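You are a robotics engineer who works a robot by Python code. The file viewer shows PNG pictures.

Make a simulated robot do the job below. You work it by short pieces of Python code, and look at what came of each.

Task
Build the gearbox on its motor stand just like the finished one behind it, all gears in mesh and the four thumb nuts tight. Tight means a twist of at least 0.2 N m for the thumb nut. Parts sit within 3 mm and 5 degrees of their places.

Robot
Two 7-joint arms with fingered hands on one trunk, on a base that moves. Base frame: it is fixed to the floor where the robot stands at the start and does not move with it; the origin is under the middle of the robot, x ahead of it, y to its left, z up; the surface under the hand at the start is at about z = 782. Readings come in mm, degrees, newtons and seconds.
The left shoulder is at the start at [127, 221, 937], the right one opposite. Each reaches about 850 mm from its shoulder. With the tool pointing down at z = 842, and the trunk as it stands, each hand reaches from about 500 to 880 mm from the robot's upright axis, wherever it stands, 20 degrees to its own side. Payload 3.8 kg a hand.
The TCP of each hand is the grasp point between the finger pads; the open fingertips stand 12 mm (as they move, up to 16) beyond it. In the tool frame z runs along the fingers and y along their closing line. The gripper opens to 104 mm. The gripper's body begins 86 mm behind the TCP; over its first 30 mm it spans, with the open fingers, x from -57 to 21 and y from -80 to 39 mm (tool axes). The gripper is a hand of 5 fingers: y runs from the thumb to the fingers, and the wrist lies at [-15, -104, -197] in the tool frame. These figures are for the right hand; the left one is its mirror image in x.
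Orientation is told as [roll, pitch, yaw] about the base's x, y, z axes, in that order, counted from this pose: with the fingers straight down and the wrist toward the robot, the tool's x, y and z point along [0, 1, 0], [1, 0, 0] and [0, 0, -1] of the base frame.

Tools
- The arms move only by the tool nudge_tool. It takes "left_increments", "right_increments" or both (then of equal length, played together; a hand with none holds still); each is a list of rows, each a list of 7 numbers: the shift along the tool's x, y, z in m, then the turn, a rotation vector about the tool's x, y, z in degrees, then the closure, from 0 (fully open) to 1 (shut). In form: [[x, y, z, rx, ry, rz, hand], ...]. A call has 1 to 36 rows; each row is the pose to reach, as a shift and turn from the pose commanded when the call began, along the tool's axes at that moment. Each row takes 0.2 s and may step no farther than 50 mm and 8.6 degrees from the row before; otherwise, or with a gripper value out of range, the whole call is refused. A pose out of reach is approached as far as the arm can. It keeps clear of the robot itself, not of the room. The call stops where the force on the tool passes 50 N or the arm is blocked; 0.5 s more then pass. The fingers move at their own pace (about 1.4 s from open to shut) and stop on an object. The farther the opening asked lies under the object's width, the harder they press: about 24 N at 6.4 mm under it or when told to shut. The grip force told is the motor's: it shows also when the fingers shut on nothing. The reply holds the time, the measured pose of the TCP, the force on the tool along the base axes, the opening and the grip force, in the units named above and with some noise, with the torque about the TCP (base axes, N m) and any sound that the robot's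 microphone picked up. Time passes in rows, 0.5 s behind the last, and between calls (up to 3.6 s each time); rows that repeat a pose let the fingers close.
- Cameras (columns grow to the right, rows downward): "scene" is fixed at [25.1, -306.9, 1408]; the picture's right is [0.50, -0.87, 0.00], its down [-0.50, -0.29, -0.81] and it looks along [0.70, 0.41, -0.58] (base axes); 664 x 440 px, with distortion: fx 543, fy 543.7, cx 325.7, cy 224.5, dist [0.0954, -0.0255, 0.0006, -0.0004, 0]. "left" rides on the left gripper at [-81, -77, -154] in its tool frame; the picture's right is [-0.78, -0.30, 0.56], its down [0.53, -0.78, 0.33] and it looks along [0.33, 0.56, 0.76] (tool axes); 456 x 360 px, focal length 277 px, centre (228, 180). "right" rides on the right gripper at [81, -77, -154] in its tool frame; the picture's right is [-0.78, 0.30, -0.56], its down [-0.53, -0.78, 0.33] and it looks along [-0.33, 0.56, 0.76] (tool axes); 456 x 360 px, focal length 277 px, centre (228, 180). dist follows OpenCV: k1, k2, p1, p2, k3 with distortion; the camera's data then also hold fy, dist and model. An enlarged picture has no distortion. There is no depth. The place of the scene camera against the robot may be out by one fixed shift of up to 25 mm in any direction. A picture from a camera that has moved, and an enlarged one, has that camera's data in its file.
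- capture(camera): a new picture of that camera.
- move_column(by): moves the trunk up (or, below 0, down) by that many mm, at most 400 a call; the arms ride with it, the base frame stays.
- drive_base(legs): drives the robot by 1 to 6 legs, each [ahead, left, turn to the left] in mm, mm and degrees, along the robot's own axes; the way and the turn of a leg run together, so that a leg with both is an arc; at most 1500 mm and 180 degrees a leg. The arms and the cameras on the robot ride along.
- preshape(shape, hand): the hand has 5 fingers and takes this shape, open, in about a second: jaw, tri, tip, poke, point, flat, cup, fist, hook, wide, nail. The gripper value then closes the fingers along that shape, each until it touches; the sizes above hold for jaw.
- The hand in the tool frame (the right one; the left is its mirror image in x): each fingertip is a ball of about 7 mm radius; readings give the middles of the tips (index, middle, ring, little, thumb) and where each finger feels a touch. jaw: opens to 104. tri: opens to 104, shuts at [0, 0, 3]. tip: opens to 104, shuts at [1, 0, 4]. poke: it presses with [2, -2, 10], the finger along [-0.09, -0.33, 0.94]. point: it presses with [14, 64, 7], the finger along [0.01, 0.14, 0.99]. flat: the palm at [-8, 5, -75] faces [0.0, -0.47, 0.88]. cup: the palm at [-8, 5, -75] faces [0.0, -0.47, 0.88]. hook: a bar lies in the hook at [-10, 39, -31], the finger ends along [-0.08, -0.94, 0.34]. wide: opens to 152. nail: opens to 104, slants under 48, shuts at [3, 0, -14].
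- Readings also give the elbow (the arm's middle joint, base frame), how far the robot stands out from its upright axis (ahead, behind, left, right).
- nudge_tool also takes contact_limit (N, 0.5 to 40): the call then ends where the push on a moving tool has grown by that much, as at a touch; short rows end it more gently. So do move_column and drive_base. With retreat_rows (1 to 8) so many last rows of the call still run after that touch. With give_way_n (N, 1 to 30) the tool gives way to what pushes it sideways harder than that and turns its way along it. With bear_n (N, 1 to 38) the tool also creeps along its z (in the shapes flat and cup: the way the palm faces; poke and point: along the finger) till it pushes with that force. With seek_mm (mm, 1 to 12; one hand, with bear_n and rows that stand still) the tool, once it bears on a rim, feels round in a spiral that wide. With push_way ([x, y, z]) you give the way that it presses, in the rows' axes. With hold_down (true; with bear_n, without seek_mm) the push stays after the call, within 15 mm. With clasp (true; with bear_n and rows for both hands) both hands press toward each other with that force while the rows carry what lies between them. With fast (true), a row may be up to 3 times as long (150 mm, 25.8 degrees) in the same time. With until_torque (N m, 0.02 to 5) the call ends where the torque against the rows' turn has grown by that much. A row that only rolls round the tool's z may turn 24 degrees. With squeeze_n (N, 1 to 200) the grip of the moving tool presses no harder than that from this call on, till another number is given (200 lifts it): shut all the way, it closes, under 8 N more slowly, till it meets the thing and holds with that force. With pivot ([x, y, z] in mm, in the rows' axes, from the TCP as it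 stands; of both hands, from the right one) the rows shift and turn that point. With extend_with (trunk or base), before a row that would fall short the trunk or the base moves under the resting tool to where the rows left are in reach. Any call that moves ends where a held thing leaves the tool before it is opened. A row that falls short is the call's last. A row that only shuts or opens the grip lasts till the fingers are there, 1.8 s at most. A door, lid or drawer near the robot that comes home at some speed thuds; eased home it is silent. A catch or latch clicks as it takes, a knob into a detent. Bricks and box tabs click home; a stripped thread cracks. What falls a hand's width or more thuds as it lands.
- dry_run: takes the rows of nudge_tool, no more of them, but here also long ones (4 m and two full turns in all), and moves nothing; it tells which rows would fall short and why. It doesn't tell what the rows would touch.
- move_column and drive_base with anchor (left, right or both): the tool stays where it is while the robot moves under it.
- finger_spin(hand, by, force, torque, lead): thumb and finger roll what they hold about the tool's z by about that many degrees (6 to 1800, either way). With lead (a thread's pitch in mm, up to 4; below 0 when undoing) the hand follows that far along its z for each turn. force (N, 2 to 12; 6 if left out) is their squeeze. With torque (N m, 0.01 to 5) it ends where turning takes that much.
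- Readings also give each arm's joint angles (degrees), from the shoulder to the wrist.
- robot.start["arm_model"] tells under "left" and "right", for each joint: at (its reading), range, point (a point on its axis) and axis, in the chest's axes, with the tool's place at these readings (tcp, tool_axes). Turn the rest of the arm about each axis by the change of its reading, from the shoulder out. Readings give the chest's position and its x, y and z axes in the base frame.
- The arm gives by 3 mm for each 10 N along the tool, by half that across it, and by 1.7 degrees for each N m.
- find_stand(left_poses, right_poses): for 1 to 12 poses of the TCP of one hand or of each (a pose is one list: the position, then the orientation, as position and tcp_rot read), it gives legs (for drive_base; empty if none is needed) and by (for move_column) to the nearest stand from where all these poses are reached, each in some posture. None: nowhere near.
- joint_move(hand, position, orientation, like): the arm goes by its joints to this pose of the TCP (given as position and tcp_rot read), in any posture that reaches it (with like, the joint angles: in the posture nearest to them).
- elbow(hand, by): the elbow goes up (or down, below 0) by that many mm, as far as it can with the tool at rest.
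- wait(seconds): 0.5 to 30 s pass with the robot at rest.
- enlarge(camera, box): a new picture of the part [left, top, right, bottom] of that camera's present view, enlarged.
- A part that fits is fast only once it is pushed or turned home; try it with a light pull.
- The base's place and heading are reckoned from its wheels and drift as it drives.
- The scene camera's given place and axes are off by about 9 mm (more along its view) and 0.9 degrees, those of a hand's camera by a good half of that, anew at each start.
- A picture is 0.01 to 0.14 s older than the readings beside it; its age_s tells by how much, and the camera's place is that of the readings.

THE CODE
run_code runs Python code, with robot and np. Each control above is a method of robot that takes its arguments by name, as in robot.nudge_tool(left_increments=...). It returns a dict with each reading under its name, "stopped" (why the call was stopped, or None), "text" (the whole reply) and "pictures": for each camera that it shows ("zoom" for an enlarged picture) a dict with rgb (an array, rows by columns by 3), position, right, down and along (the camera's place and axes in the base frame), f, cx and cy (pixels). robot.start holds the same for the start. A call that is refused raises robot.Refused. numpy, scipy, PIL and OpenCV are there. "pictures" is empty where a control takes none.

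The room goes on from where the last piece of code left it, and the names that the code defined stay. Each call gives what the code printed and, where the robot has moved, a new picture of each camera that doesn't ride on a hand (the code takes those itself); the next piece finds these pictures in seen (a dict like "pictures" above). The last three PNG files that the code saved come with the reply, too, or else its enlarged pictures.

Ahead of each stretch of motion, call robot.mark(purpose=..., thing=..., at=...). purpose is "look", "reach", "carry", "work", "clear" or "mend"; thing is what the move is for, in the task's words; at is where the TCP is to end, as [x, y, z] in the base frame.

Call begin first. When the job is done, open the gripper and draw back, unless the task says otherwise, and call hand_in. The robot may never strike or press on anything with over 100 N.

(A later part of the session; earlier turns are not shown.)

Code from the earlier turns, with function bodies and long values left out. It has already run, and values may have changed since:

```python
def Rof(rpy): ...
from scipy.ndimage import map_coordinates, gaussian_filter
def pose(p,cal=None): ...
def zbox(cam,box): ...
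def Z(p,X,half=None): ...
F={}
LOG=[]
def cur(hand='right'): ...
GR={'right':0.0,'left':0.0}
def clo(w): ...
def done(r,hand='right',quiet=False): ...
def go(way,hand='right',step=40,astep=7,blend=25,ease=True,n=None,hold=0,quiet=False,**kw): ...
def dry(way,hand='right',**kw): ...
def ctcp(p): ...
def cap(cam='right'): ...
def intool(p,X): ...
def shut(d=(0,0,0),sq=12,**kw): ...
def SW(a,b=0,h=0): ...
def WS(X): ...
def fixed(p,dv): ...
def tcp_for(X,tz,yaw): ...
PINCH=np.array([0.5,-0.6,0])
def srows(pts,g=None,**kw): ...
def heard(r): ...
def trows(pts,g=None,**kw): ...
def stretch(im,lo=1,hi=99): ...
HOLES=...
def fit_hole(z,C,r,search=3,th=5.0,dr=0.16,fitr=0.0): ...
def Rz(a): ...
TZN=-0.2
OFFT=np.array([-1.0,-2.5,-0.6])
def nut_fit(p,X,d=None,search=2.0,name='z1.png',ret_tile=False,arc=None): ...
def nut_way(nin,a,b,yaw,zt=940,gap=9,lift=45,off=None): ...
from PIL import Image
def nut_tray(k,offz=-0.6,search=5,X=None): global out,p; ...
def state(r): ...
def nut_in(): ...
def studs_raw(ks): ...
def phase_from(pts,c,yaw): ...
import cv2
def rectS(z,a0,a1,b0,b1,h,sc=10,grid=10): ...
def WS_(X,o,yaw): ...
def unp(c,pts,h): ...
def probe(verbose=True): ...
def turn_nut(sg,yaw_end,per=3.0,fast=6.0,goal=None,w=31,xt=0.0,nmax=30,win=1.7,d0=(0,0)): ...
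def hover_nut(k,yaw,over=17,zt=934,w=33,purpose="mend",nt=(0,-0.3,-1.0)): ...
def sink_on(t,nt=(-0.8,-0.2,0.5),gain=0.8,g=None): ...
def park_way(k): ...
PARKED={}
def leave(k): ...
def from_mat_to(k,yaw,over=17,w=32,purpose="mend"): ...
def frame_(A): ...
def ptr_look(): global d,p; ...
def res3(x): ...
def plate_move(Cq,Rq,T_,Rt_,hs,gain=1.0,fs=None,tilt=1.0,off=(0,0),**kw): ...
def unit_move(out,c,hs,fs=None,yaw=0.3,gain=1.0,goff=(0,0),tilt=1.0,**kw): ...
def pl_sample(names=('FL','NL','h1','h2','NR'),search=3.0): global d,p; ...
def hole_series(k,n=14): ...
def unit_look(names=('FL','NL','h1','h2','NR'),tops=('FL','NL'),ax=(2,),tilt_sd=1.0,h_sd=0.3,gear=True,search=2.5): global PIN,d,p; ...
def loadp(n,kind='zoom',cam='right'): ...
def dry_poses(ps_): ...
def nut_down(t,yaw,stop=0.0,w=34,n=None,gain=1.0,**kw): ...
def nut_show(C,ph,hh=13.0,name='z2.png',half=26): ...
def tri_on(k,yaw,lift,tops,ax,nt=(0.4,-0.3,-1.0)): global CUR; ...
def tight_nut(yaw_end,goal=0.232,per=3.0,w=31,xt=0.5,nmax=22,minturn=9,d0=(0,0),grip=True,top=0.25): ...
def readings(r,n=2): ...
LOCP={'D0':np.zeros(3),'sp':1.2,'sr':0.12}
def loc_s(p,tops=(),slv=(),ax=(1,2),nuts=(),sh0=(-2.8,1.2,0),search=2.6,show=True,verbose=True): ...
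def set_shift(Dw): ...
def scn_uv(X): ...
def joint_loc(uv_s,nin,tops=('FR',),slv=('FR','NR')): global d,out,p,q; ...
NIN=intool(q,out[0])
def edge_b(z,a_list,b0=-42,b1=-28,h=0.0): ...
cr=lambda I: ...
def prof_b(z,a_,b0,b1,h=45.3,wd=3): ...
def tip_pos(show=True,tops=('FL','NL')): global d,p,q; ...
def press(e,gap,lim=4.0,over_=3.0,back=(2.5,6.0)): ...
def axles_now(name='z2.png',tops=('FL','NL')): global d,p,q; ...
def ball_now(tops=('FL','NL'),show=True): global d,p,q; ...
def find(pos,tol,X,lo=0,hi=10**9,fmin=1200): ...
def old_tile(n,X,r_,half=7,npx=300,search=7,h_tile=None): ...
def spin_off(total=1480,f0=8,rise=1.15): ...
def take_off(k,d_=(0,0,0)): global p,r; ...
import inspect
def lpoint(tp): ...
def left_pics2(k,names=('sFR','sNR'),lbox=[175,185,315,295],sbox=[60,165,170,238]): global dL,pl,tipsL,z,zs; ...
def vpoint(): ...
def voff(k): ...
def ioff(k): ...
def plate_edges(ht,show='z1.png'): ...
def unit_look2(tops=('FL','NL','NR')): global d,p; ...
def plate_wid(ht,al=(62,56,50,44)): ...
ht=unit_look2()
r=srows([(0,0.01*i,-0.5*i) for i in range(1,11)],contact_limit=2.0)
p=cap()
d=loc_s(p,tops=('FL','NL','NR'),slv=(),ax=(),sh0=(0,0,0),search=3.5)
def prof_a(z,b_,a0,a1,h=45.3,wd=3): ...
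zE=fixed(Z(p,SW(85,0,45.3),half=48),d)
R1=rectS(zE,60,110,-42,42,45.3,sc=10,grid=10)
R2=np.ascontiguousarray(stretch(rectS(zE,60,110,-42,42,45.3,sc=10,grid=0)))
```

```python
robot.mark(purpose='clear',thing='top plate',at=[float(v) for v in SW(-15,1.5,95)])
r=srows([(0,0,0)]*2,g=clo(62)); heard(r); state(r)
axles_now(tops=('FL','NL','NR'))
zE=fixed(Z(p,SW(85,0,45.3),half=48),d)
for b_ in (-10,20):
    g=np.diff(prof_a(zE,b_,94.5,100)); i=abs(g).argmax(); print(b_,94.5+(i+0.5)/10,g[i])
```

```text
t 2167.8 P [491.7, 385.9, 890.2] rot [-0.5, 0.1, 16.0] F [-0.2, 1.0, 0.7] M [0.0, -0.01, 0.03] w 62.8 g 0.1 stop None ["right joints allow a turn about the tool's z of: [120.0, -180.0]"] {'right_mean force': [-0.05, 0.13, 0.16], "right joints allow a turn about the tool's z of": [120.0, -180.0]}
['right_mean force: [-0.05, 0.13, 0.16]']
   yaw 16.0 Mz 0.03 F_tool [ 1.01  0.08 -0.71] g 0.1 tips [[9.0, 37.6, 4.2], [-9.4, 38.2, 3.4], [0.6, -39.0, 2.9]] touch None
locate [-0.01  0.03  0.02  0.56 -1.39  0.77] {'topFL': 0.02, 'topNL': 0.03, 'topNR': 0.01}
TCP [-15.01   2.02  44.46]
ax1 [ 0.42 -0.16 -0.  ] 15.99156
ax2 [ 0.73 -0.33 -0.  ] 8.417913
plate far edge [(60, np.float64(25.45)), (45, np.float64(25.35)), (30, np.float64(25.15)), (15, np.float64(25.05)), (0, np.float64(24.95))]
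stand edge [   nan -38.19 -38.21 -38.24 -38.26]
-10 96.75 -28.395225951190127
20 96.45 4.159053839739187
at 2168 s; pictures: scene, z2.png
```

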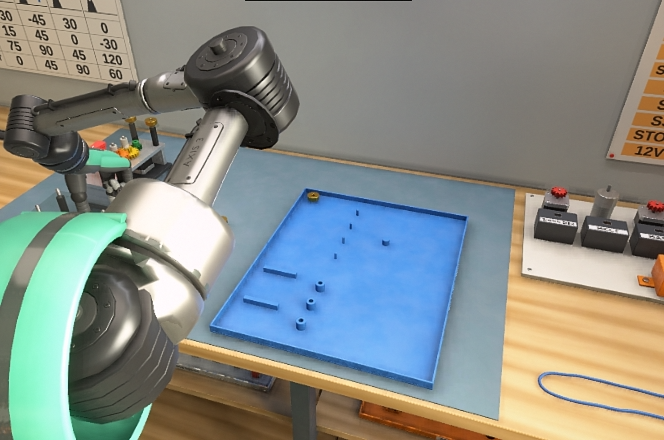

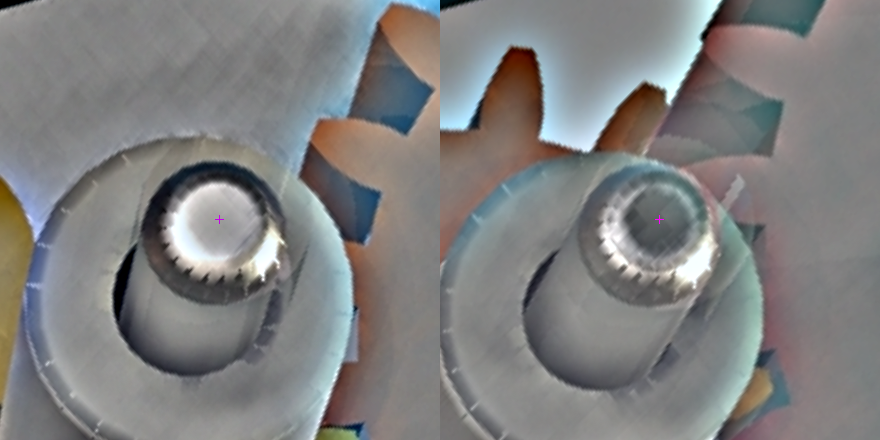

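```python
for i,l in enumerate(LOG):
    t=[x for x in l['text'].split('\n') if 'roll' in x or 'stroke' in x]
    if t:
        P=np.array(l['right_position']); P0=np.array(LOG[i-1]['right_position'])
        print(i,l['clock'],'from',np.round(WS(P0),1),'to',np.round(WS(P),1),'yaw',l['right_tcp_rot'][2],'tips',l['right_fingertips'][0],l['right_fingertips'][4],[x[:230] for x in t],[x for x in l['text'].split('\n') if 'heard' in x])
```

```text
284 601.4 from [80.1 20.6 60.8] to [77.3 21.  57.8] yaw 50.3 tips [6.5, 19.9, 4.2] [-6.1, -20.2, 2.7] ['fingers rolled: 718.0', 'strokes: 17'] []
285 676.0 from [77.3 21.  57.8] to [70.5 35.  56.8] yaw 67.0 tips [-0.3, 28.1, 4.0] [-0.8, -28.7, 3.0] ['fingers rolled: 701.0', 'strokes: 18', 'stopped: it turns too hard, or the strokes slip, at about 0.15 N m'] []
302 765.8 from [ 79.1 -34.   59.6] to [ 79.6 -34.7  57.4] yaw 16.9 tips [-0.3, 23.7, 3.6] [0.8, -21.4, 3.0] ['fingers rolled: 1169.0', 'strokes: 27', 'stopped: it turns too hard, or the strokes slip, at about 0.17 N m'] []
303 773.0 from [ 79.6 -34.7  57.4] to [ 79.4 -34.5  57.4] yaw 16.8 tips [4.0, 22.9, 3.2] [-3.7, -20.5, 2.0] ['fingers rolled: 49.0', 'strokes: 2', 'stopped: it turns too hard, or the strokes slip, at about 0.17 N m'] []
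339 894.1 from [-90.3 -24.7  59.2] to [-89.9 -23.7  55.9] yaw -45.1 tips [-0.9, 20.0, 4.3] [1.2, -21.8, 3.3] ['fingers rolled: 1181.0', 'strokes: 27', 'stopped: it turns too hard, or the strokes slip, at about 0.17 N m'] []
425 1059.3 from [81.2 24.2 57.3] to [81.5 23.2 59.1] yaw 120.4 tips [0.3, 21.7, 3.6] [0.0, -22.8, 3.9] ['fingers rolled: -610.0', 'strokes: 7'] []
426 1129.4 from [81.5 23.2 59.1] to [83.9 22.4 61.6] yaw 120.2 tips [-0.3, 20.2, 4.2] [0.5, -20.8, 2.2] ['fingers rolled: -540.0', 'strokes: 7'] []
427 1144.2 from [83.9 22.4 61.6] to [83.6 22.6 61.1] yaw 120.2 tips [1.0, 21.1, 4.0] [0.4, -21.8, 3.1] ['fingers rolled: -168.0', 'strokes: 6'] []
430 1159.6 from [80.7 22.8 62. ] to [80.9 22.7 62.2] yaw 120.2 tips [1.6, 21.3, 4.1] [-2.9, -22.5, 2.5] ['fingers rolled: -197.0', 'strokes: 6'] []
438 1200.6 from [ 81.8 -27.8  56. ] to [ 79.8 -28.9  56.3] yaw 20.0 tips [7.8, 17.2, 4.8] [-7.8, -18.1, 2.4] ['fingers rolled: -426.0', 'strokes: 12'] []
440 1227.6 from [ 80.9 -28.7  57.3] to [ 81.2 -28.6  56.9] yaw 20.0 tips [8.3, 18.7, 4.8] [-7.4, -19.9, 2.3] ['fingers rolled: -471.0', 'strokes: 12'] []
442 1254.6 from [ 81.3 -27.9  59.4] to [ 81.4 -27.9  59. ] yaw 20.0 tips [8.2, 18.4, 3.9] [-7.0, -20.1, 4.0] ['fingers rolled: -493.0', 'strokes: 12'] []
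444 1266.0 from [ 82.8 -28.1  60.2] to [ 82.4 -28.1  60.2] yaw 20.0 tips [0.9, 21.3, 3.5] [-1.1, -22.9, 2.8] ['fingers rolled: -105.0', 'strokes: 4'] []
452 1306.9 from [-87.7 -28.2  57. ] to [-86.  -26.8  57.4] yaw -45.2 tips [8.5, 20.4, 4.7] [-7.7, -19.7, 2.7] ['fingers rolled: -471.0', 'strokes: 12'] []
454 1334.6 from [-86.9 -28.2  56.3] to [-86.8 -28.3  57.7] yaw -45.2 tips [7.0, 20.6, 5.2] [-6.6, -20.3, 3.6] ['fingers rolled: -466.0', 'strokes: 12'] []
456 1360.5 from [-87.  -27.9  58.3] to [-87.1 -27.6  58.6] yaw -45.2 tips [8.1, 20.7, 4.4] [-8.0, -18.9, 3.3] ['fingers rolled: -519.0', 'strokes: 12'] []
458 1370.2 from [-86.2 -27.6  60.2] to [-86.  -27.4  60.7] yaw -45.2 tips [0.4, 20.9, 5.4] [-0.1, -21.7, 2.6] ['fingers rolled: -49.0', 'strokes: 3'] []
506 1612.3 from [81.8 23.5 59.7] to [82.2 24.3 57.2] yaw 60.3 tips [0.2, 22.1, 4.6] [-0.9, -22.8, 2.6] ['fingers rolled: 1082.0', 'strokes: 27', 'stopped: it turns too hard, or the strokes slip, at about 0.13 N m'] []
507 1623.0 from [82.2 24.3 57.2] to [82.2 24.3 57.2] yaw 60.3 tips [0.4, 21.4, 4.5] [-0.9, -22.2, 2.8] ['fingers rolled: 55.0', 'strokes: 2', 'stopped: it turns too hard, or the strokes slip, at about 0.20 N m'] []
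508 1633.7 from [82.2 24.3 57.2] to [82.  24.6 57.2] yaw 60.3 tips [4.1, 20.7, 3.8] [-3.7, -20.6, 3.2] ['fingers rolled: 44.0', 'strokes: 2', 'stopped: it turns too hard, or the strokes slip, at about 0.20 N m'] []
531 1768.5 from [-87.3 -28.6  59.5] to [-87.8 -28.5  56.1] yaw 158.5 tips [-0.2, 21.9, 4.7] [-0.7, -24.1, 3.2] ['fingers rolled: 1111.0', 'strokes: 30'] ['heard: pop, pop']
549 1885.4 from [-88.  -28.   58.4] to [-88.  -28.   58.4] yaw -44.8 tips [8.0, 20.1, 3.9] [-8.1, -19.8, 3.4] ['fingers rolled: -458.0', 'strokes: 12'] []
551 1912.5 from [-88.8 -28.9  60.4] to [-87.8 -29.4  59.9] yaw -44.8 tips [8.1, 19.4, 4.5] [-7.5, -18.9, 4.0] ['fingers rolled: -447.0', 'strokes: 12'] []
553 1937.8 from [-87.5 -29.1  60.4] to [-86.8 -28.4  60.7] yaw -44.8 tips [1.9, 22.2, 3.9] [-0.1, -22.5, 3.9] ['fingers rolled: -448.0', 'strokes: 12'] []
577 2020.4 from [83.1 24.9 56.9] to [82.7 24.7 57. ] yaw 64.5 tips [7.2, 20.5, 4.1] [-6.8, -20.1, 3.4] ['fingers rolled: -484.0', 'strokes: 12'] []
579 2045.7 from [81.1 23.2 60.1] to [81.3 23.4 60.1] yaw 64.5 tips [5.8, 19.6, 4.3] [-5.5, -20.0, 3.2] ['fingers rolled: -462.0', 'strokes: 12'] []
581 2073.2 from [83.  23.4 58.4] to [83.2 23.4 59.2] yaw 64.4 tips [1.5, 20.6, 4.6] [-2.1, -22.5, 2.9] ['fingers rolled: -465.0', 'strokes: 12'] []
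at 2168 s; pictures: none, as the robot has not moved
```

```python
print(LOCP,NIN,PINCH)
for i in range(495,532):
    l=LOG[i]; P=np.array(l['right_position']); print(i,l['clock'],l['right_shape'],np.round(P,1),np.round(WS(P),1),l['right_tcp_rot'],l['right_gripper_width'],l['right_joint angles'])
```

```text
{'D0': array([0., 0., 0.]), 'sp': 1.2, 'sr': 0.12, 'Dc': array([ 0.,  0., -0.])} [-1.38  0.3  -0.7 ] [ 0.5 -0.6  0. ]
495 1513.2 tri [490.3 386.1 895.1] [-16.9  -2.9  49.5] [0.3, 0.2, 16.2] 44.0 [124.3, 19.6, -114.2, 104.1, 69.3, -72.8, 101.1]
496 1519.8 tri [492.  386.4 888.4] [-17.1  -1.2  42.8] [0.3, 0.3, 16.3] 59.8 [123.6, 19.5, -114.6, 104.0, 68.5, -72.5, 101.4]
497 1527.2 tri [675.5 418.5 828.7] [-37.5 183.9 -16.9] [-0.4, 0.0, 44.8] 90.7 [104.4, 17.1, -110.3, 58.4, 83.0, -42.0, 32.7]
498 1528.2 tip [675.3 418.5 829.1] [-37.4 183.8 -16.5] [-0.4, -0.1, 44.8] 92.6 [104.4, 17.2, -110.3, 58.5, 82.9, -42.0, 32.8]
499 1532.2 tip [674.5 418.2 810.3] [-37.5 182.9 -35.3] [0.2, -0.2, 60.0] 36.9 [97.7, 18.0, -101.9, 52.2, 93.9, -40.4, 2.7]
500 1535.8 tip [674.9 418.9 794.5] [-36.9 183.5 -51.1] [0.3, -0.3, 59.9] 35.5 [95.8, 16.9, -101.5, 50.3, 93.6, -39.3, 1.6]
501 1540.6 tip [675.6 418.5 795.8] [-37.5 184.  -49.8] [0.3, -0.2, 59.9] 22.0 [96.0, 17.3, -101.5, 50.7, 93.5, -39.4, 1.8]
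502 1543.5 tip [487.2 490.1 931.4] [83.8 23.1 85.8] [0.0, 0.2, 60.3] 22.6 [117.7, 14.2, -105.7, 84.3, 81.8, -51.5, 44.8]
503 1549.6 tip [489.7 487.6 916.8] [80.7 24.8 71.2] [0.0, 0.2, 60.3] 22.6 [116.4, 14.1, -106.3, 84.2, 80.4, -50.5, 45.3]
504 1554.1 tip [488.3 489.1 907.7] [82.6 23.9 62.1] [0.0, 0.2, 60.3] 22.8 [117.1, 13.8, -108.0, 84.7, 80.4, -49.1, 46.4]
505 1556.1 tip [488.1 488.3 905.3] [81.8 23.5 59.7] [0.0, 0.1, 60.3] 23.2 [116.8, 13.7, -108.1, 84.5, 80.2, -48.9, 46.4]
506 1612.3 tip [488.8 488.9 902.8] [82.2 24.3 57.2] [0.0, 0.1, 60.3] 30.6 [116.6, 13.7, -108.2, 84.6, 79.8, -48.8, 46.7]
507 1623.0 tip [488.8 488.9 902.8] [82.2 24.3 57.2] [0.0, 0.1, 60.3] 29.2 [116.6, 13.7, -108.2, 84.6, 79.8, -48.8, 46.7]
508 1633.7 tip [489.1 488.8 902.8] [82.  24.6 57.2] [0.0, 0.1, 60.3] 28.4 [116.6, 13.7, -108.3, 84.6, 79.8, -48.8, 46.7]
509 1636.3 tip [487.6 488.4 913.7] [82.1 23.  68.1] [-0.2, 0.2, 70.0] 26.6 [114.7, 15.4, -104.8, 82.9, 86.0, -47.6, 30.7]
510 1637.3 tri [487.7 488.3 913.6] [82.  23.1 68. ] [-0.2, 0.2, 69.9] 96.4 [114.7, 15.5, -104.8, 82.9, 86.0, -47.6, 30.7]
511 1639.5 tri [488.3 489.5 911.8] [82.9 24.  66.2] [-0.2, 0.2, 69.9] 31.7 [114.7, 15.4, -104.8, 82.8, 86.0, -47.5, 30.7]
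512 1644.1 tri [488.2 490.2 902.6] [83.6 24.1 57. ] [-0.2, 0.2, 69.9] 32.5 [113.7, 15.1, -105.3, 82.6, 84.9, -46.8, 31.2]
513 1647.0 tri [487.9 490.3 902.5] [83.8 23.8 56.9] [-0.2, 0.2, 69.8] 13.9 [113.7, 15.1, -105.3, 82.6, 84.9, -46.8, 31.3]
514 1649.3 tri [487.7 490.2 902.5] [83.8 23.6 56.9] [-0.1, 0.1, 64.9] 14.5 [115.6, 14.3, -107.5, 83.7, 82.4, -47.0, 39.7]
515 1653.4 tri [487.  490.  902.6] [83.8 22.9 57. ] [0.3, 0.1, 60.2] 13.7 [116.3, 13.7, -108.2, 84.5, 79.7, -48.5, 46.8]
516 1655.5 tri [487.3 490.2 902.5] [83.9 23.2 56.9] [-0.1, 0.0, 55.6] 13.9 [117.1, 12.5, -108.9, 84.8, 77.1, -50.6, 53.7]
517 1657.6 tri [489.3 489.8 902.4] [82.9 25.  56.8] [0.0, 0.0, 51.5] 13.4 [117.5, 11.6, -109.3, 84.9, 75.4, -52.7, 59.3]
518 1659.4 tri [488.8 489.5 902.3] [82.8 24.5 56.7] [0.1, -0.1, 48.9] 13.1 [117.8, 11.2, -109.4, 85.3, 74.3, -54.0, 62.9]
519 1660.0 tri [488.9 489.4 902.3] [82.7 24.5 56.7] [0.1, -0.1, 48.9] 13.1 [117.8, 11.2, -109.5, 85.2, 74.3, -54.0, 62.9]
520 1660.6 tri [488.9 489.4 902.3] [82.7 24.5 56.7] [0.1, -0.1, 48.9] 13.1 [117.8, 11.2, -109.5, 85.2, 74.3, -54.0, 62.9]
521 1664.1 tri [487.2 489.2 902.2] [83.  22.9 56.6] [0.1, -0.1, 49.1] 32.6 [117.7, 11.2, -109.4, 85.3, 74.2, -53.8, 62.5]
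522 1669.8 tri [664.1 291.2 828.8] [-156.5  137.5  -16.8] [-0.1, 0.2, 84.4] 89.8 [96.7, 41.5, -95.1, 70.4, 110.7, -49.6, -36.9]
523 1670.8 tip [663.7 291.9 829.3] [-155.7  137.3  -16.3] [-0.2, 0.2, 84.4] 104.1 [96.8, 41.5, -95.1, 70.5, 110.7, -49.6, -36.8]
524 1674.6 tip [665.3 293.6 809.4] [-154.6  139.3  -36.2] [0.2, -0.2, 86.5] 39.2 [93.6, 39.7, -93.5, 66.7, 112.4, -49.8, -42.4]
525 1677.1 tip [666.8 293.8 795.5] [-154.8  140.8  -50.1] [0.2, -0.2, 86.5] 31.3 [93.5, 38.8, -95.6, 65.3, 114.4, -48.2, -44.1]
526 1681.0 tip [665.6 295.5 795.5] [-152.8  140.1  -50.1] [0.2, -0.2, 86.5] 18.3 [93.5, 38.9, -95.6, 65.7, 114.2, -48.0, -43.8]
527 1685.4 tip [485.8 309.  932.3] [-89.7 -28.8  86.7] [0.1, -0.1, 158.5] 18.5 [102.5, 32.3, -86.3, 78.5, 126.9, -90.3, -83.0]
528 1697.2 tip [486.4 311.1 916.4] [-87.8 -27.6  70.8] [0.1, -0.1, 158.5] 20.0 [100.8, 32.1, -86.5, 78.2, 125.8, -89.2, -83.9]
529 1704.6 tip [485.2 312.  906.6] [-86.6 -28.5  61. ] [0.1, -0.1, 158.5] 16.9 [99.9, 32.1, -86.7, 78.5, 125.2, -88.5, -84.2]
530 1706.7 tip [485.3 311.3 905.1] [-87.3 -28.6  59.5] [0.1, -0.1, 158.5] 16.9 [99.7, 32.2, -86.6, 78.5, 125.0, -88.4, -84.3]
531 1768.5 tip [485.5 310.9 901.7] [-87.8 -28.5  56.1] [0.1, -0.1, 158.5] 26.4 [99.4, 32.2, -86.7, 78.6, 124.8, -88.1, -84.4]
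at 2168 s; pictures: none, as the robot has not moved
```

```python
for k in ('FL','NR','NL'):
    P_,yw,t_,ph_=PARKED[k]; X=P_+Rof([0,0,yw])@t_-OFFT; X[2]=796.8; print(k,X,F['m'+k]); 
    if k!='NL': F['m'+k]=X
yaw=86.0; Tn=tcp_for(F['mNR'],TZN,yaw)+OFFT; P0=cur()[0]
robot.mark(purpose='reach',thing='thumb nut',at=Tn.tolist())
r=go([(P0+[0,0,42],None,clo(64)),(P0+(Tn-P0)*[0.25,0.25,0]+[0,0,50],25,clo(70)),([Tn[0]-25,Tn[1]+12,925],70,clo(85)),(Tn+[0,0,32],yaw,clo(92))],blend=20); heard(r)
r=robot.preshape(shape='tip',hand='right'); done(r); GR['right']=0.0
t=nut_tray('mNR')
```

```text
FL [675.6  420.23 796.8 ] [674.86 422.06 796.8 ]
NR [668.02 298.94 796.8 ] [665.61 297.   796.8 ]
NL [692.18 366.12 796.8 ] [692.18 366.12 796.8 ]
t 2171.1 P [670.4, 296.3, 828.1] rot [0.0, 0.2, 85.9] F [0.0, -0.4, -0.5] M [0.0, -0.01, -0.01] w 92.6 g 0.1 stop None ["right joints allow a turn about the tool's z of: [160.0, -40.0]"] {"right joints allow a turn about the tool's z of": [160.0, -40.0]}
[]
t 2172.0 P [670.2, 296.3, 827.9] rot [0.0, 0.2, 85.8] F [0.1, -0.1, 0.1] M [0.02, 0.0, 0.0] w 98.1 g 0.0 stop None [] {}
raw OFF [ 2.68 -2.92  0.16] nut [665.59 298.91 796.04] ph 3.0 s 7.6 ap 12.12 in tool [ 1.93 -0.19 31.7 ]
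at 2172 s; pictures: scene, z1.png
```

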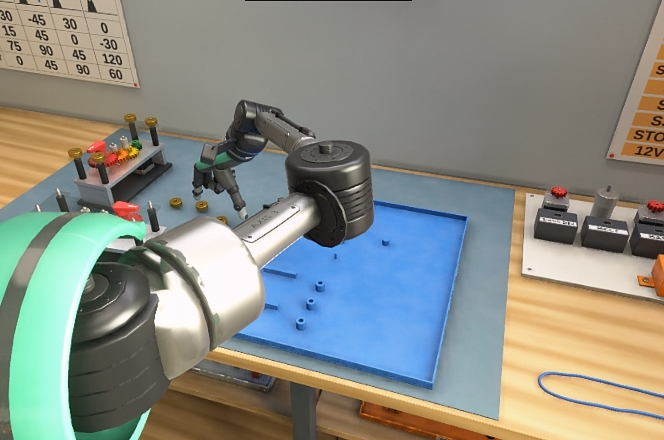

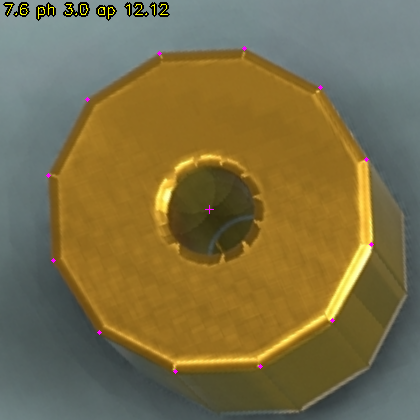

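```python
yaw=93.0
r=nut_down(t,yaw,stop=14,n=7); heard(r); t=nut_tray('mNR')
```

```text
t 2173.9 P [665.9, 297.3, 809.6] rot [-0.1, -0.4, 92.9] F [-0.5, -1.5, -0.1] M [0.01, -0.01, 0.0] w 35.0 g 0.5 stop None ["right joints allow a turn about the tool's z of: [170.0, -30.0]"] {"right joints allow a turn about the tool's z of": [170.0, -30.0]}
[]
raw OFF [ 0.47 -1.45  0.37] nut [665.7  298.05 795.83] ph 2.5 s 7.2 ap 12.12 in tool [-0.19 -0.75 13.4 ]
at 2174 s; pictures: scene, z1.png
```

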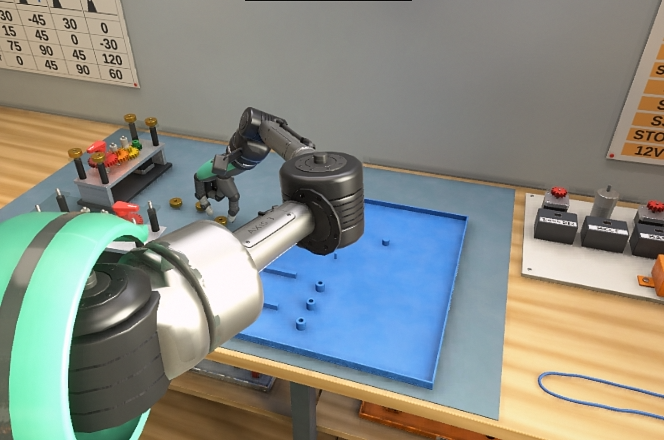

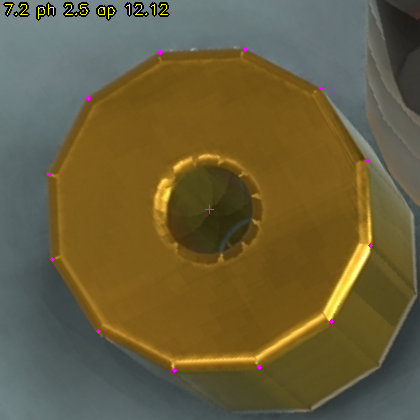

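```python
e=t-np.array([0.2,0,-0.3])
r=trows([(e[0]*0.7,e[1]*0.7,e[2]*f) for f in (0.25,0.6,0.87,1.0)],contact_limit=3); heard(r)
r=shut(sq=5); state(r)
p=cap(); T,Rt=ctcp(p); out=nut_fit(p,T+Rt@np.array([0.2,0,-0.4])); NIN=intool(p,out[0]); print('in tool',NIN,out[1:4])
```

```text
t 2175.1 P [667.6, 298.1, 794.9] rot [-0.1, -0.4, 92.9] F [0.4, -0.4, 0.3] M [0.01, 0.02, 0.02] w 36.3 g 0.0 stop None ["right joints allow a turn about the tool's z of: [30.0, -30.0]"] {"right joints allow a turn about the tool's z of": [30.0, -30.0]}
[]
t 2176.6 P [667.6, 297.6, 794.5] rot [-0.1, -0.4, 92.9] F [0.1, 0.1, -0.1] M [0.03, 0.0, -0.06] w 22.2 g 5.5 stop None ["right joints allow a turn about the tool's z of: [30.0, -30.0]"] {'right_mean force': [0.07, -0.17, 0.03], 'right_touch': [[-0.4, 12.0, 4.4], None, None, None, [1.0, -12.4, 2.9]], "right joints allow a turn about the tool's z of": [30.0, -30.0]}
   yaw 92.9 Mz -0.06 F_tool [-0.1   0.09  0.1 ] g 5.5 tips [[1.4, 15.1, 3.7], [-8.9, -4.1, -50.6], [0.0, -18.0, 2.3]] touch [[-0.4, 12.0, 4.4], None, None, None, [1.0, -12.4, 2.9]]
in tool [ 0.94  0.5  -0.4 ] (np.float64(1.5), np.float32(5.9373274), 12.12)
at 2177 s; pictures: scene, z1.png
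```

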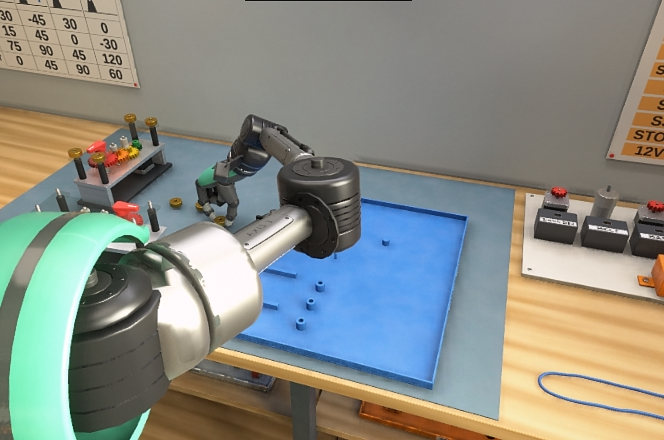

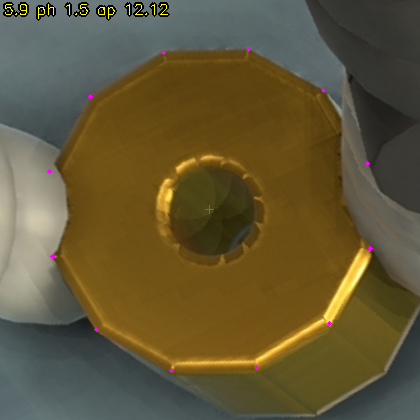

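```python
NIN=np.array([1.1,0.2,-0.9]); yaw=135.0
Tn,way=nut_way(NIN,-85,-26,yaw,zt=944,gap=15,lift=60)
dry(way)
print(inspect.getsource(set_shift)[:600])
```

```text
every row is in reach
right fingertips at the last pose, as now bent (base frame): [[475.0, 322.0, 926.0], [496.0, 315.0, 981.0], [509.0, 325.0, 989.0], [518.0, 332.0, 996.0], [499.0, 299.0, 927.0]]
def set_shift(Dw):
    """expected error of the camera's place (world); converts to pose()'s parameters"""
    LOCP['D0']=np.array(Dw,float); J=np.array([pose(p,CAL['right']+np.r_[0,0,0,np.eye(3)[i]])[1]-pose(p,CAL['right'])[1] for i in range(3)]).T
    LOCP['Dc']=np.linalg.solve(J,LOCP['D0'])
at 2177 s; pictures: scene
```

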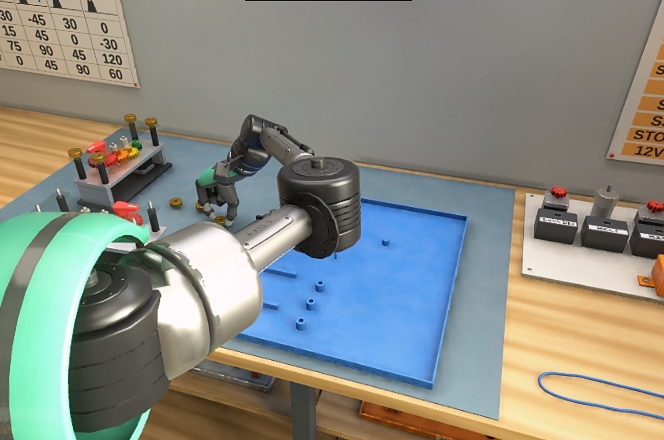

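```python
robot.mark(purpose='carry',thing='thumb nut',at=(Tn-[0,0,24]).tolist())
r=go(way,blend=20); heard(r); state(r); print('off aim',cur()[0]-Tn)
p=cap(); Image.fromarray(cv2.resize(p['rgb'],None,fx=2,fy=2,interpolation=cv2.INTER_CUBIC)).save('z3.png')
```

```text
t 2179.6 P [488.2, 312.2, 929.7] rot [0.4, 0.1, 135.4] F [0.4, 0.6, -0.9] M [0.02, 0.04, 0.03] w 22.2 g 5.2 stop None ["right joints allow a turn about the tool's z of: [220.0, -120.0]"] {'right_touch': [[-0.3, 12.7, 4.0], None, None, None, [0.9, -12.1, 3.1]], "right joints allow a turn about the tool's z of": [220.0, -120.0]}
[]
   yaw 135.4 Mz 0.03 F_tool [-0.71  0.14  0.89] g 5.2 tips [[0.1, 16.4, 4.4], [-8.2, -2.0, -56.9], [1.0, -17.9, 1.9]] touch [[-0.3, 12.7, 4.0], None, None, None, [0.9, -12.1, 3.1]]
off aim [ 1.33 -0.42  0.31]
at 2180 s; pictures: scene, z3.png
```

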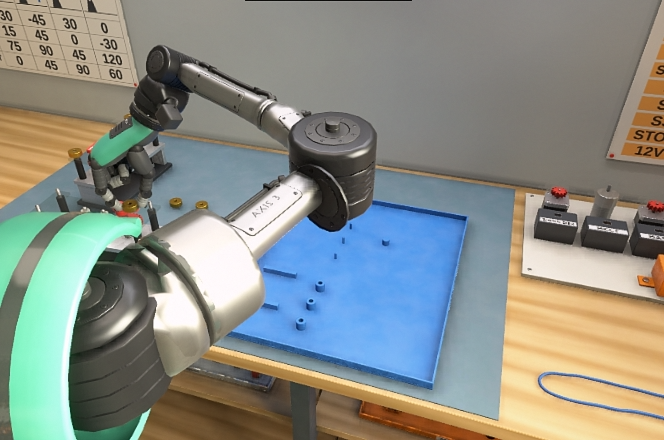

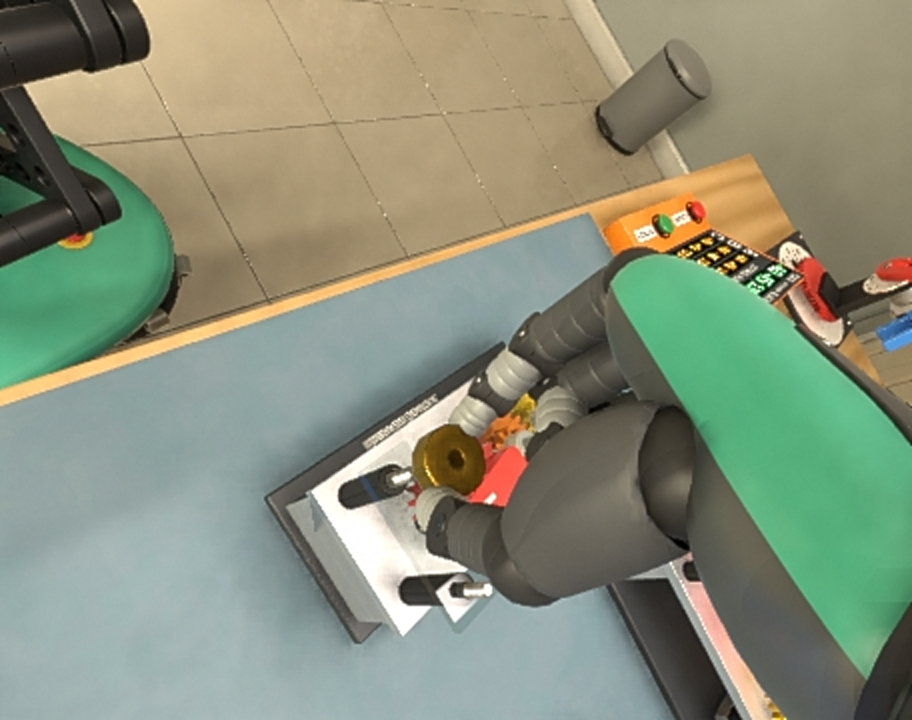

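```python
set_shift((0,0,0))
A=studs_raw(('FR','NR'))
zz=zbox('right',[165,200,275,320]); Image.fromarray(cv2.resize(zz['rgb'],None,fx=2,fy=2,interpolation=cv2.INTER_CUBIC)).save('z1.png')
zs=zbox('scene',[95,180,185,240]); Image.fromarray(cv2.resize(zs['rgb'],None,fx=2,fy=2,interpolation=cv2.INTER_CUBIC)).save('z2.png')
```

```text
FR [-4.01 -2.88  0.  ] 17.456078
NR [0.2  2.98 0.  ] 6.5928617
at 2180 s; pictures: z1.png, z2.png
```

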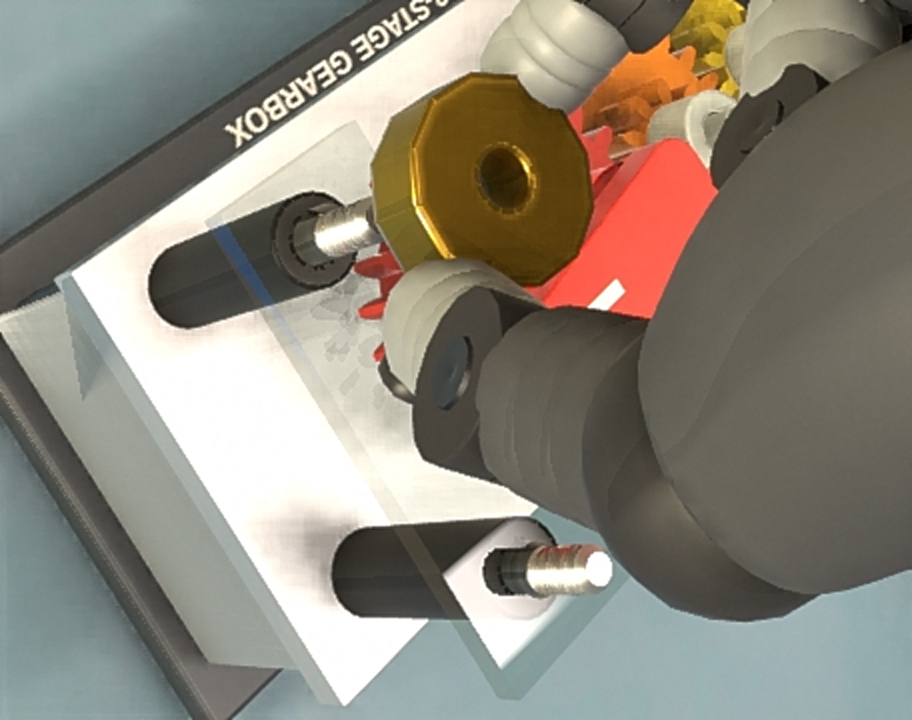

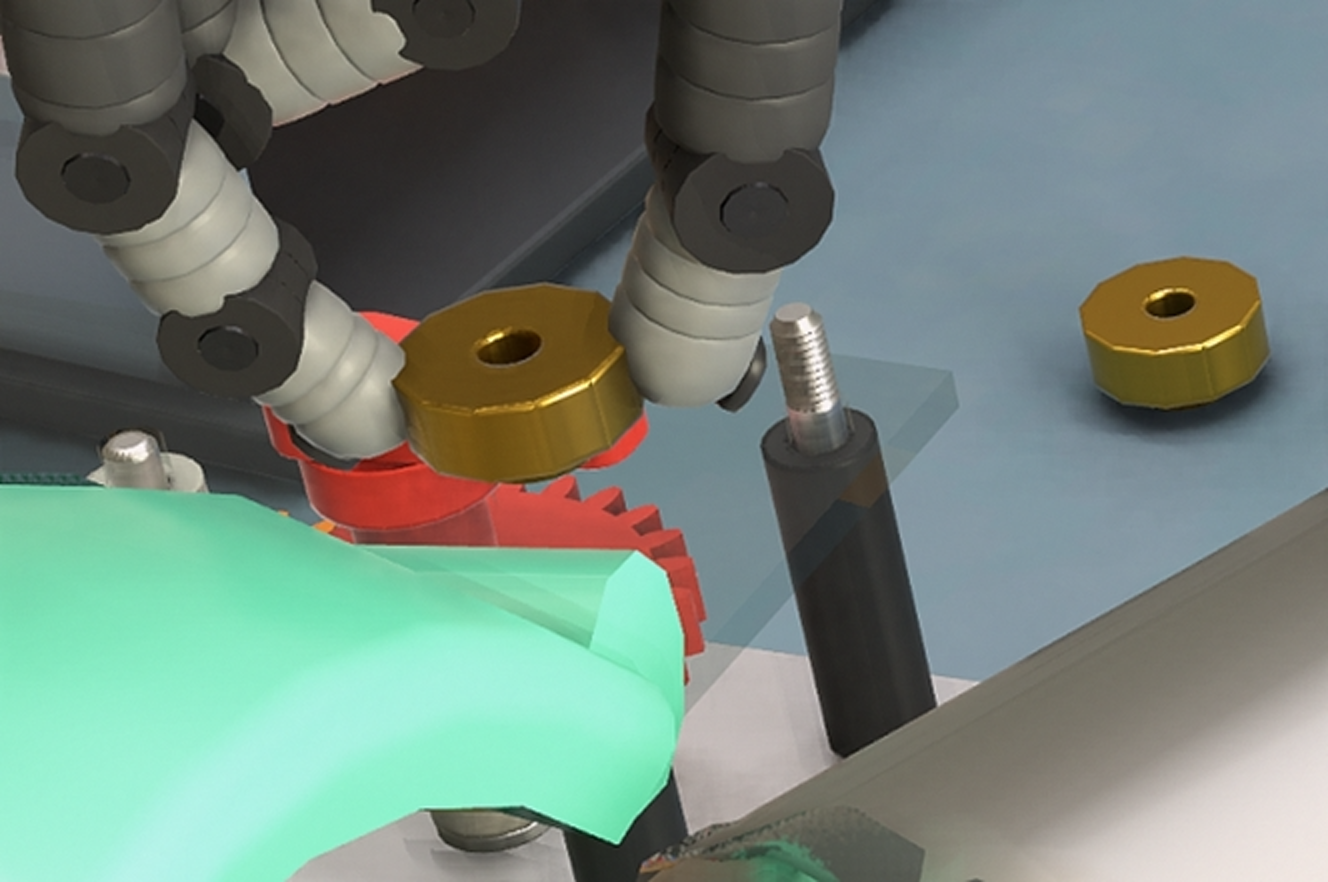

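```python
zs=zbox('scene',[85,175,195,248]); Image.fromarray(cv2.resize(zs['rgb'],None,fx=2,fy=2,interpolation=cv2.INTER_CUBIC)).save('z2.png')
T,Rt=ctcp(p); out=nut_fit(p,T+Rt@NIN); NIN=intool(p,out[0]); print('in tool',NIN,out[1:4])
set_shift((1.7,3.2,1.5))
Xn=joint_loc(np.array([535.5,344.8]),NIN)
```

```text
in tool [ 0.99  0.16 -0.9 ] (np.float64(14.0), np.float32(5.7053194), 12.12)
d [ 0.02  0.01 -0.01  4.    0.24  1.08] [[-0.0, -0.02], [-0.0, 0.3], [0.26, -0.02], [-0.11, 0.0]] nut [-84.47 -25.18  85.08] TCP [-84.13 -24.23  84.17] OFF [-0.4  -3.41 -0.11]
at 2180 s; pictures: z2.png, z1.png, loc.png
```

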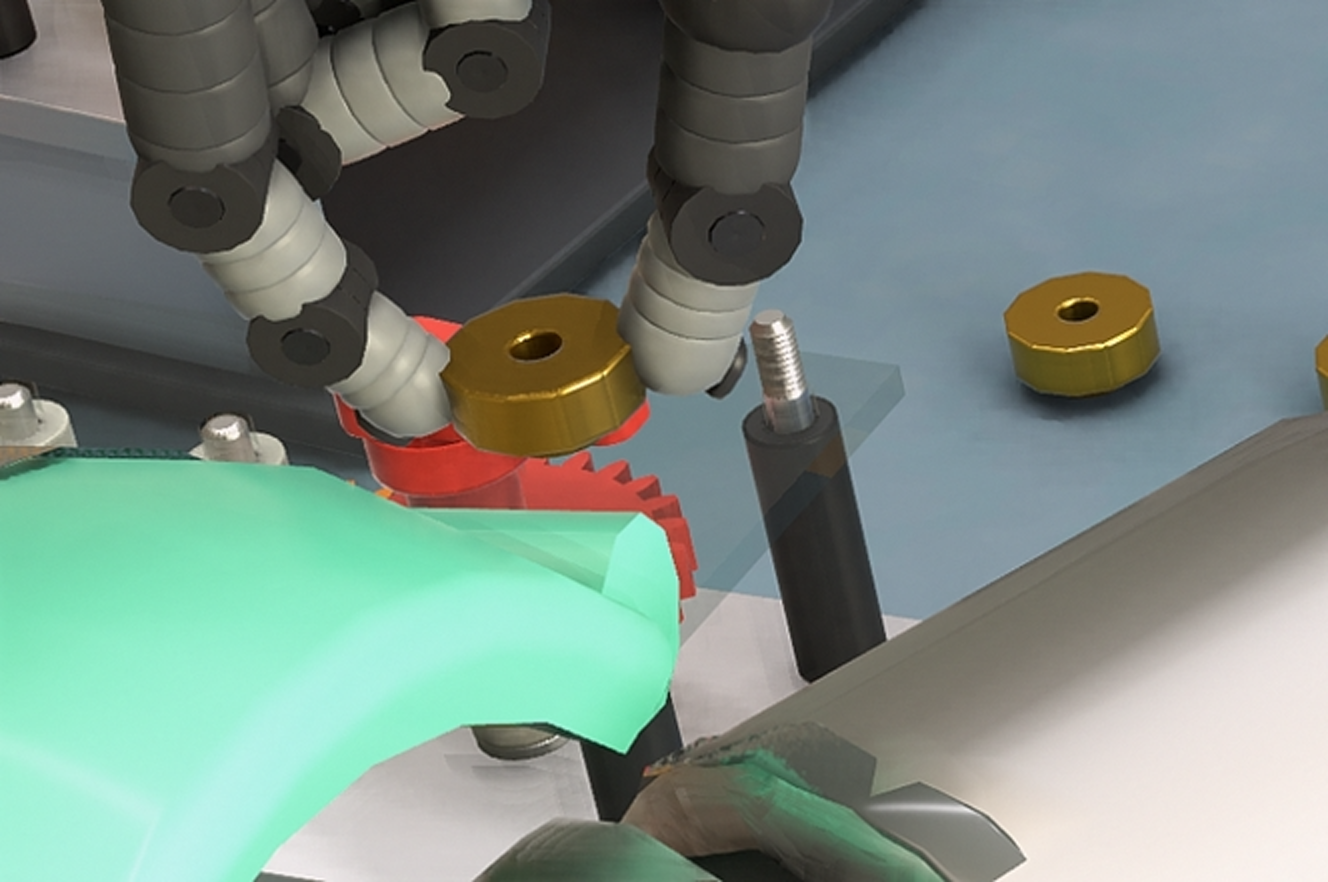

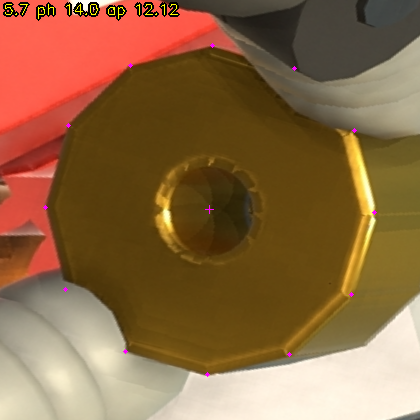

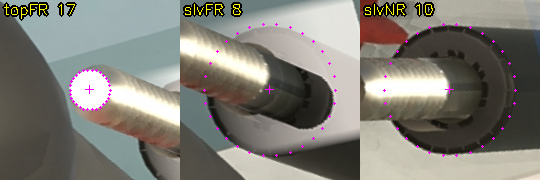

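```python
B=WS(Xn); e=np.array([-85-B[0],-26-B[1],73.8-B[2]])
r=srows([(e[0]*0.6*f,e[1]*0.6*f,e[2]*g_) for f,g_ in ((0.4,0.2),(0.8,0.55),(1,0.85),(1,1))],contact_limit=2); heard(r)
p=cap(); T,Rt=ctcp(p); out=nut_fit(p,T+Rt@NIN); NIN=intool(p,out[0]); print('in tool',NIN,out[1:4])
def scene_nut(X0):
    global zs
    zs=zbox('scene',[85,175,195,248]); im=cv2.resize(zs['rgb'],None,fx=2,fy=2,interpolation=cv2.INTER_CUBIC)
    uv=scn_uv(X0); u0,v0=int(uv[0]),int(uv[1]); cr=cv2.resize(im[v0-110:v0+140,u0-140:u0+140],None,fx=3,fy=3,interpolation=cv2.INTER_CUBIC)
    for an in np.radians(np.arange(0,360,15)):
        for r_ in (3.6,12.4):
            w_=(scn_uv(X0+[r_*np.cos(an),r_*np.sin(an),0])-[u0-140,v0-110])*3+1; cv2.circle(cr,(int(round(w_[0])),int(round(w_[1]))),1,(255,0,255),-1)
    Image.fromarray(cr).save('z2.png'); print('scene px of the guess',uv)
Xn=joint_loc(None,NIN); scene_nut(Xn)
```

```text
t 2180.7 P [486.9, 312.7, 917.6] rot [0.3, 0.1, 135.4] F [0.0, 0.1, -0.9] M [0.01, 0.04, -0.01] w 22.2 g 5.5 stop None ["right joints allow a turn about the tool's z of: [240.0, -120.0]"] {'right_touch': [[-0.8, 12.1, 4.4], None, None, None, [1.5, -12.5, 2.9]], "right joints allow a turn about the tool's z of": [240.0, -120.0]}
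[]
in tool [ 1.21  0.17 -0.9 ] (np.float64(13.0), np.float32(5.5351763), 12.12)
d [-0.05 -0.17 -0.29  5.35 -2.27 -4.16] [[0.15, -0.11], [-3.6, 2.1], [-2.36, 2.46]] nut [-84.19 -27.82  81.01] TCP [-83.74 -26.69  80.11] OFF [ 0.77 -2.6  -8.15]
scene px of the guess [528.78 381.47]
at 2181 s; pictures: scene, z1.png, loc.png, z2.png
```

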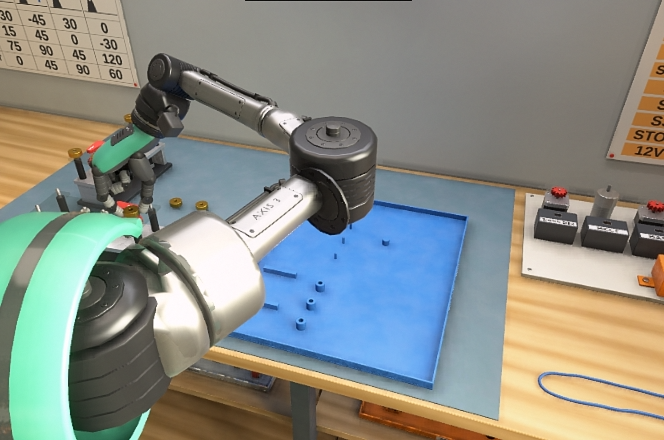

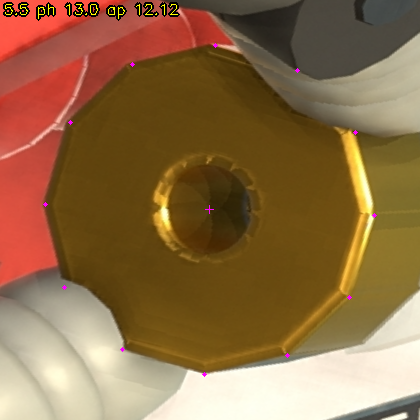

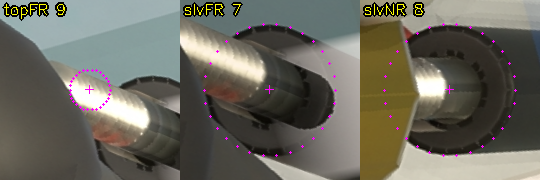

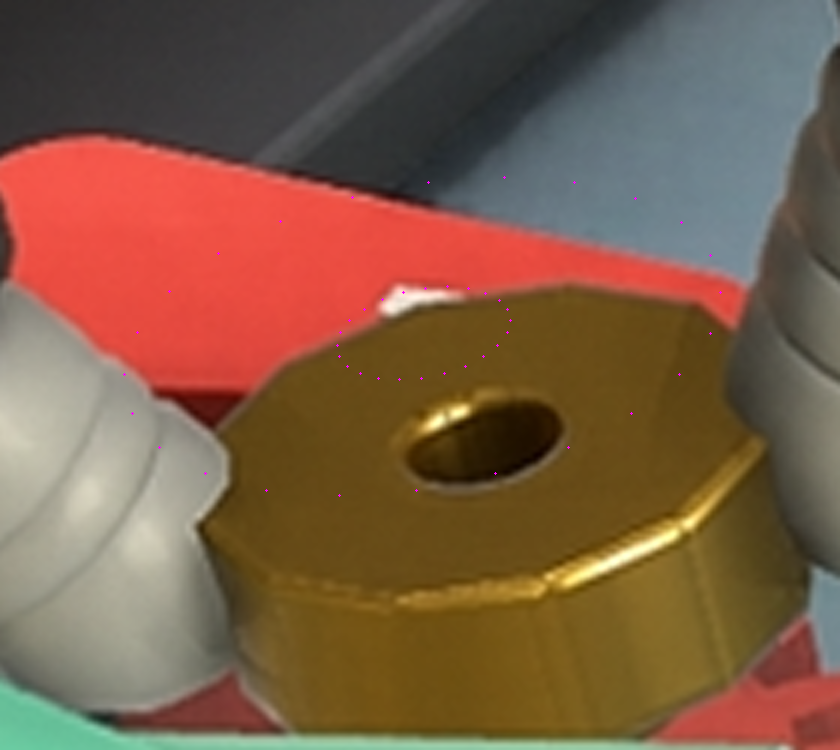

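```python
Xn=joint_loc(np.array([547.7,417.0]),NIN,tops=()); scene_nut(Xn)
```

```text
d [-0.02 -0.01  0.02  2.13  1.7   0.94] [[-0.08, 0.26], [0.04, -0.13], [0.03, -0.01]] nut [-84.33 -25.99  74.23] TCP [-83.88 -24.86  73.33] OFF [-1.03 -2.97 -1.37]
scene px of the guess [547.93 416.91]
at 2181 s; pictures: loc.png, z2.png
```

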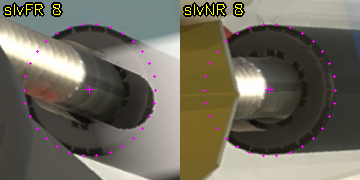

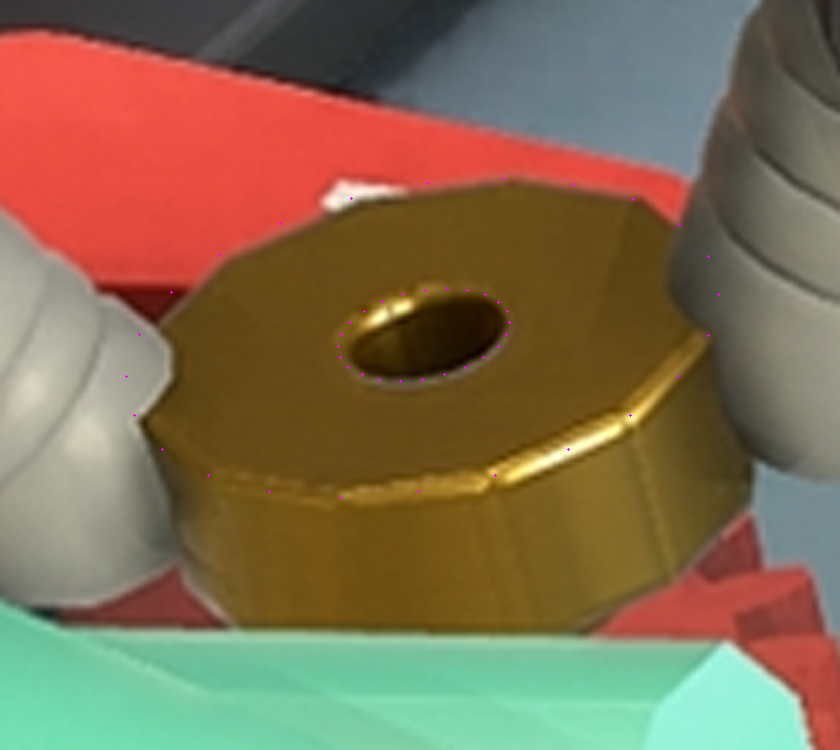

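```python
zs_=[-1.2,-2.6,-3.6,-4.4,-5.2,-6.2,-7.4,-8.6,-9.6,-10.4]
r=srows([(-0.5*min(1,(i+1)/2),0,z_) for i,z_ in enumerate(zs_)],contact_limit=2); heard(r); state(r)
p=cap(); T,Rt=ctcp(p); out=nut_fit(p,T+Rt@NIN); print('in tool',intool(p,out[0]),out[1:4])
scene_nut(SW(-85,-26,63.8))
```

```text
t 2182.8 P [486.9, 311.6, 912.8] rot [0.3, 0.1, 135.4] F [-0.1, 0.3, 1.0] M [0.02, -0.03, 0.02] w 22.4 g 4.9 stop stopped in row 8 (right hand): the force on the tool changed by as much as was asked; the commanded pose now lies on the row's line, as far along as the tool got ["right joints allow a turn about the tool's z of: [240.0, -120.0]", "stopped in row 8 (right hand): the force on the tool changed by as much as was asked; the commanded pose now lies on the row's line, as far along as the tool got"] {'right_touch': [[0.1, 10.5, 2.5], None, None, None, [0.9, -12.5, 1.9]], "right joints allow a turn about the tool's z of": [240.0, -120.0]}
['stopped in row 8 (right hand): the force on the tool changed by as much as was asked; the ']
   yaw 135.4 Mz 0.02 F_tool [-0.14  0.28 -1.  ] g 4.9 tips [[0.1, 16.4, 4.4], [-8.2, -2.0, -56.9], [1.0, -17.9, 1.9]] touch [[0.1, 10.5, 2.5], None, None, None, [0.9, -12.5, 1.9]]
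in tool [ 1.02  0.19 -0.9 ] (np.float64(13.5), np.float32(5.2258463), 12.12)
scene px of the guess [568.95 483.03]
at 2183 s; pictures: scene, z1.png, z2.png
```

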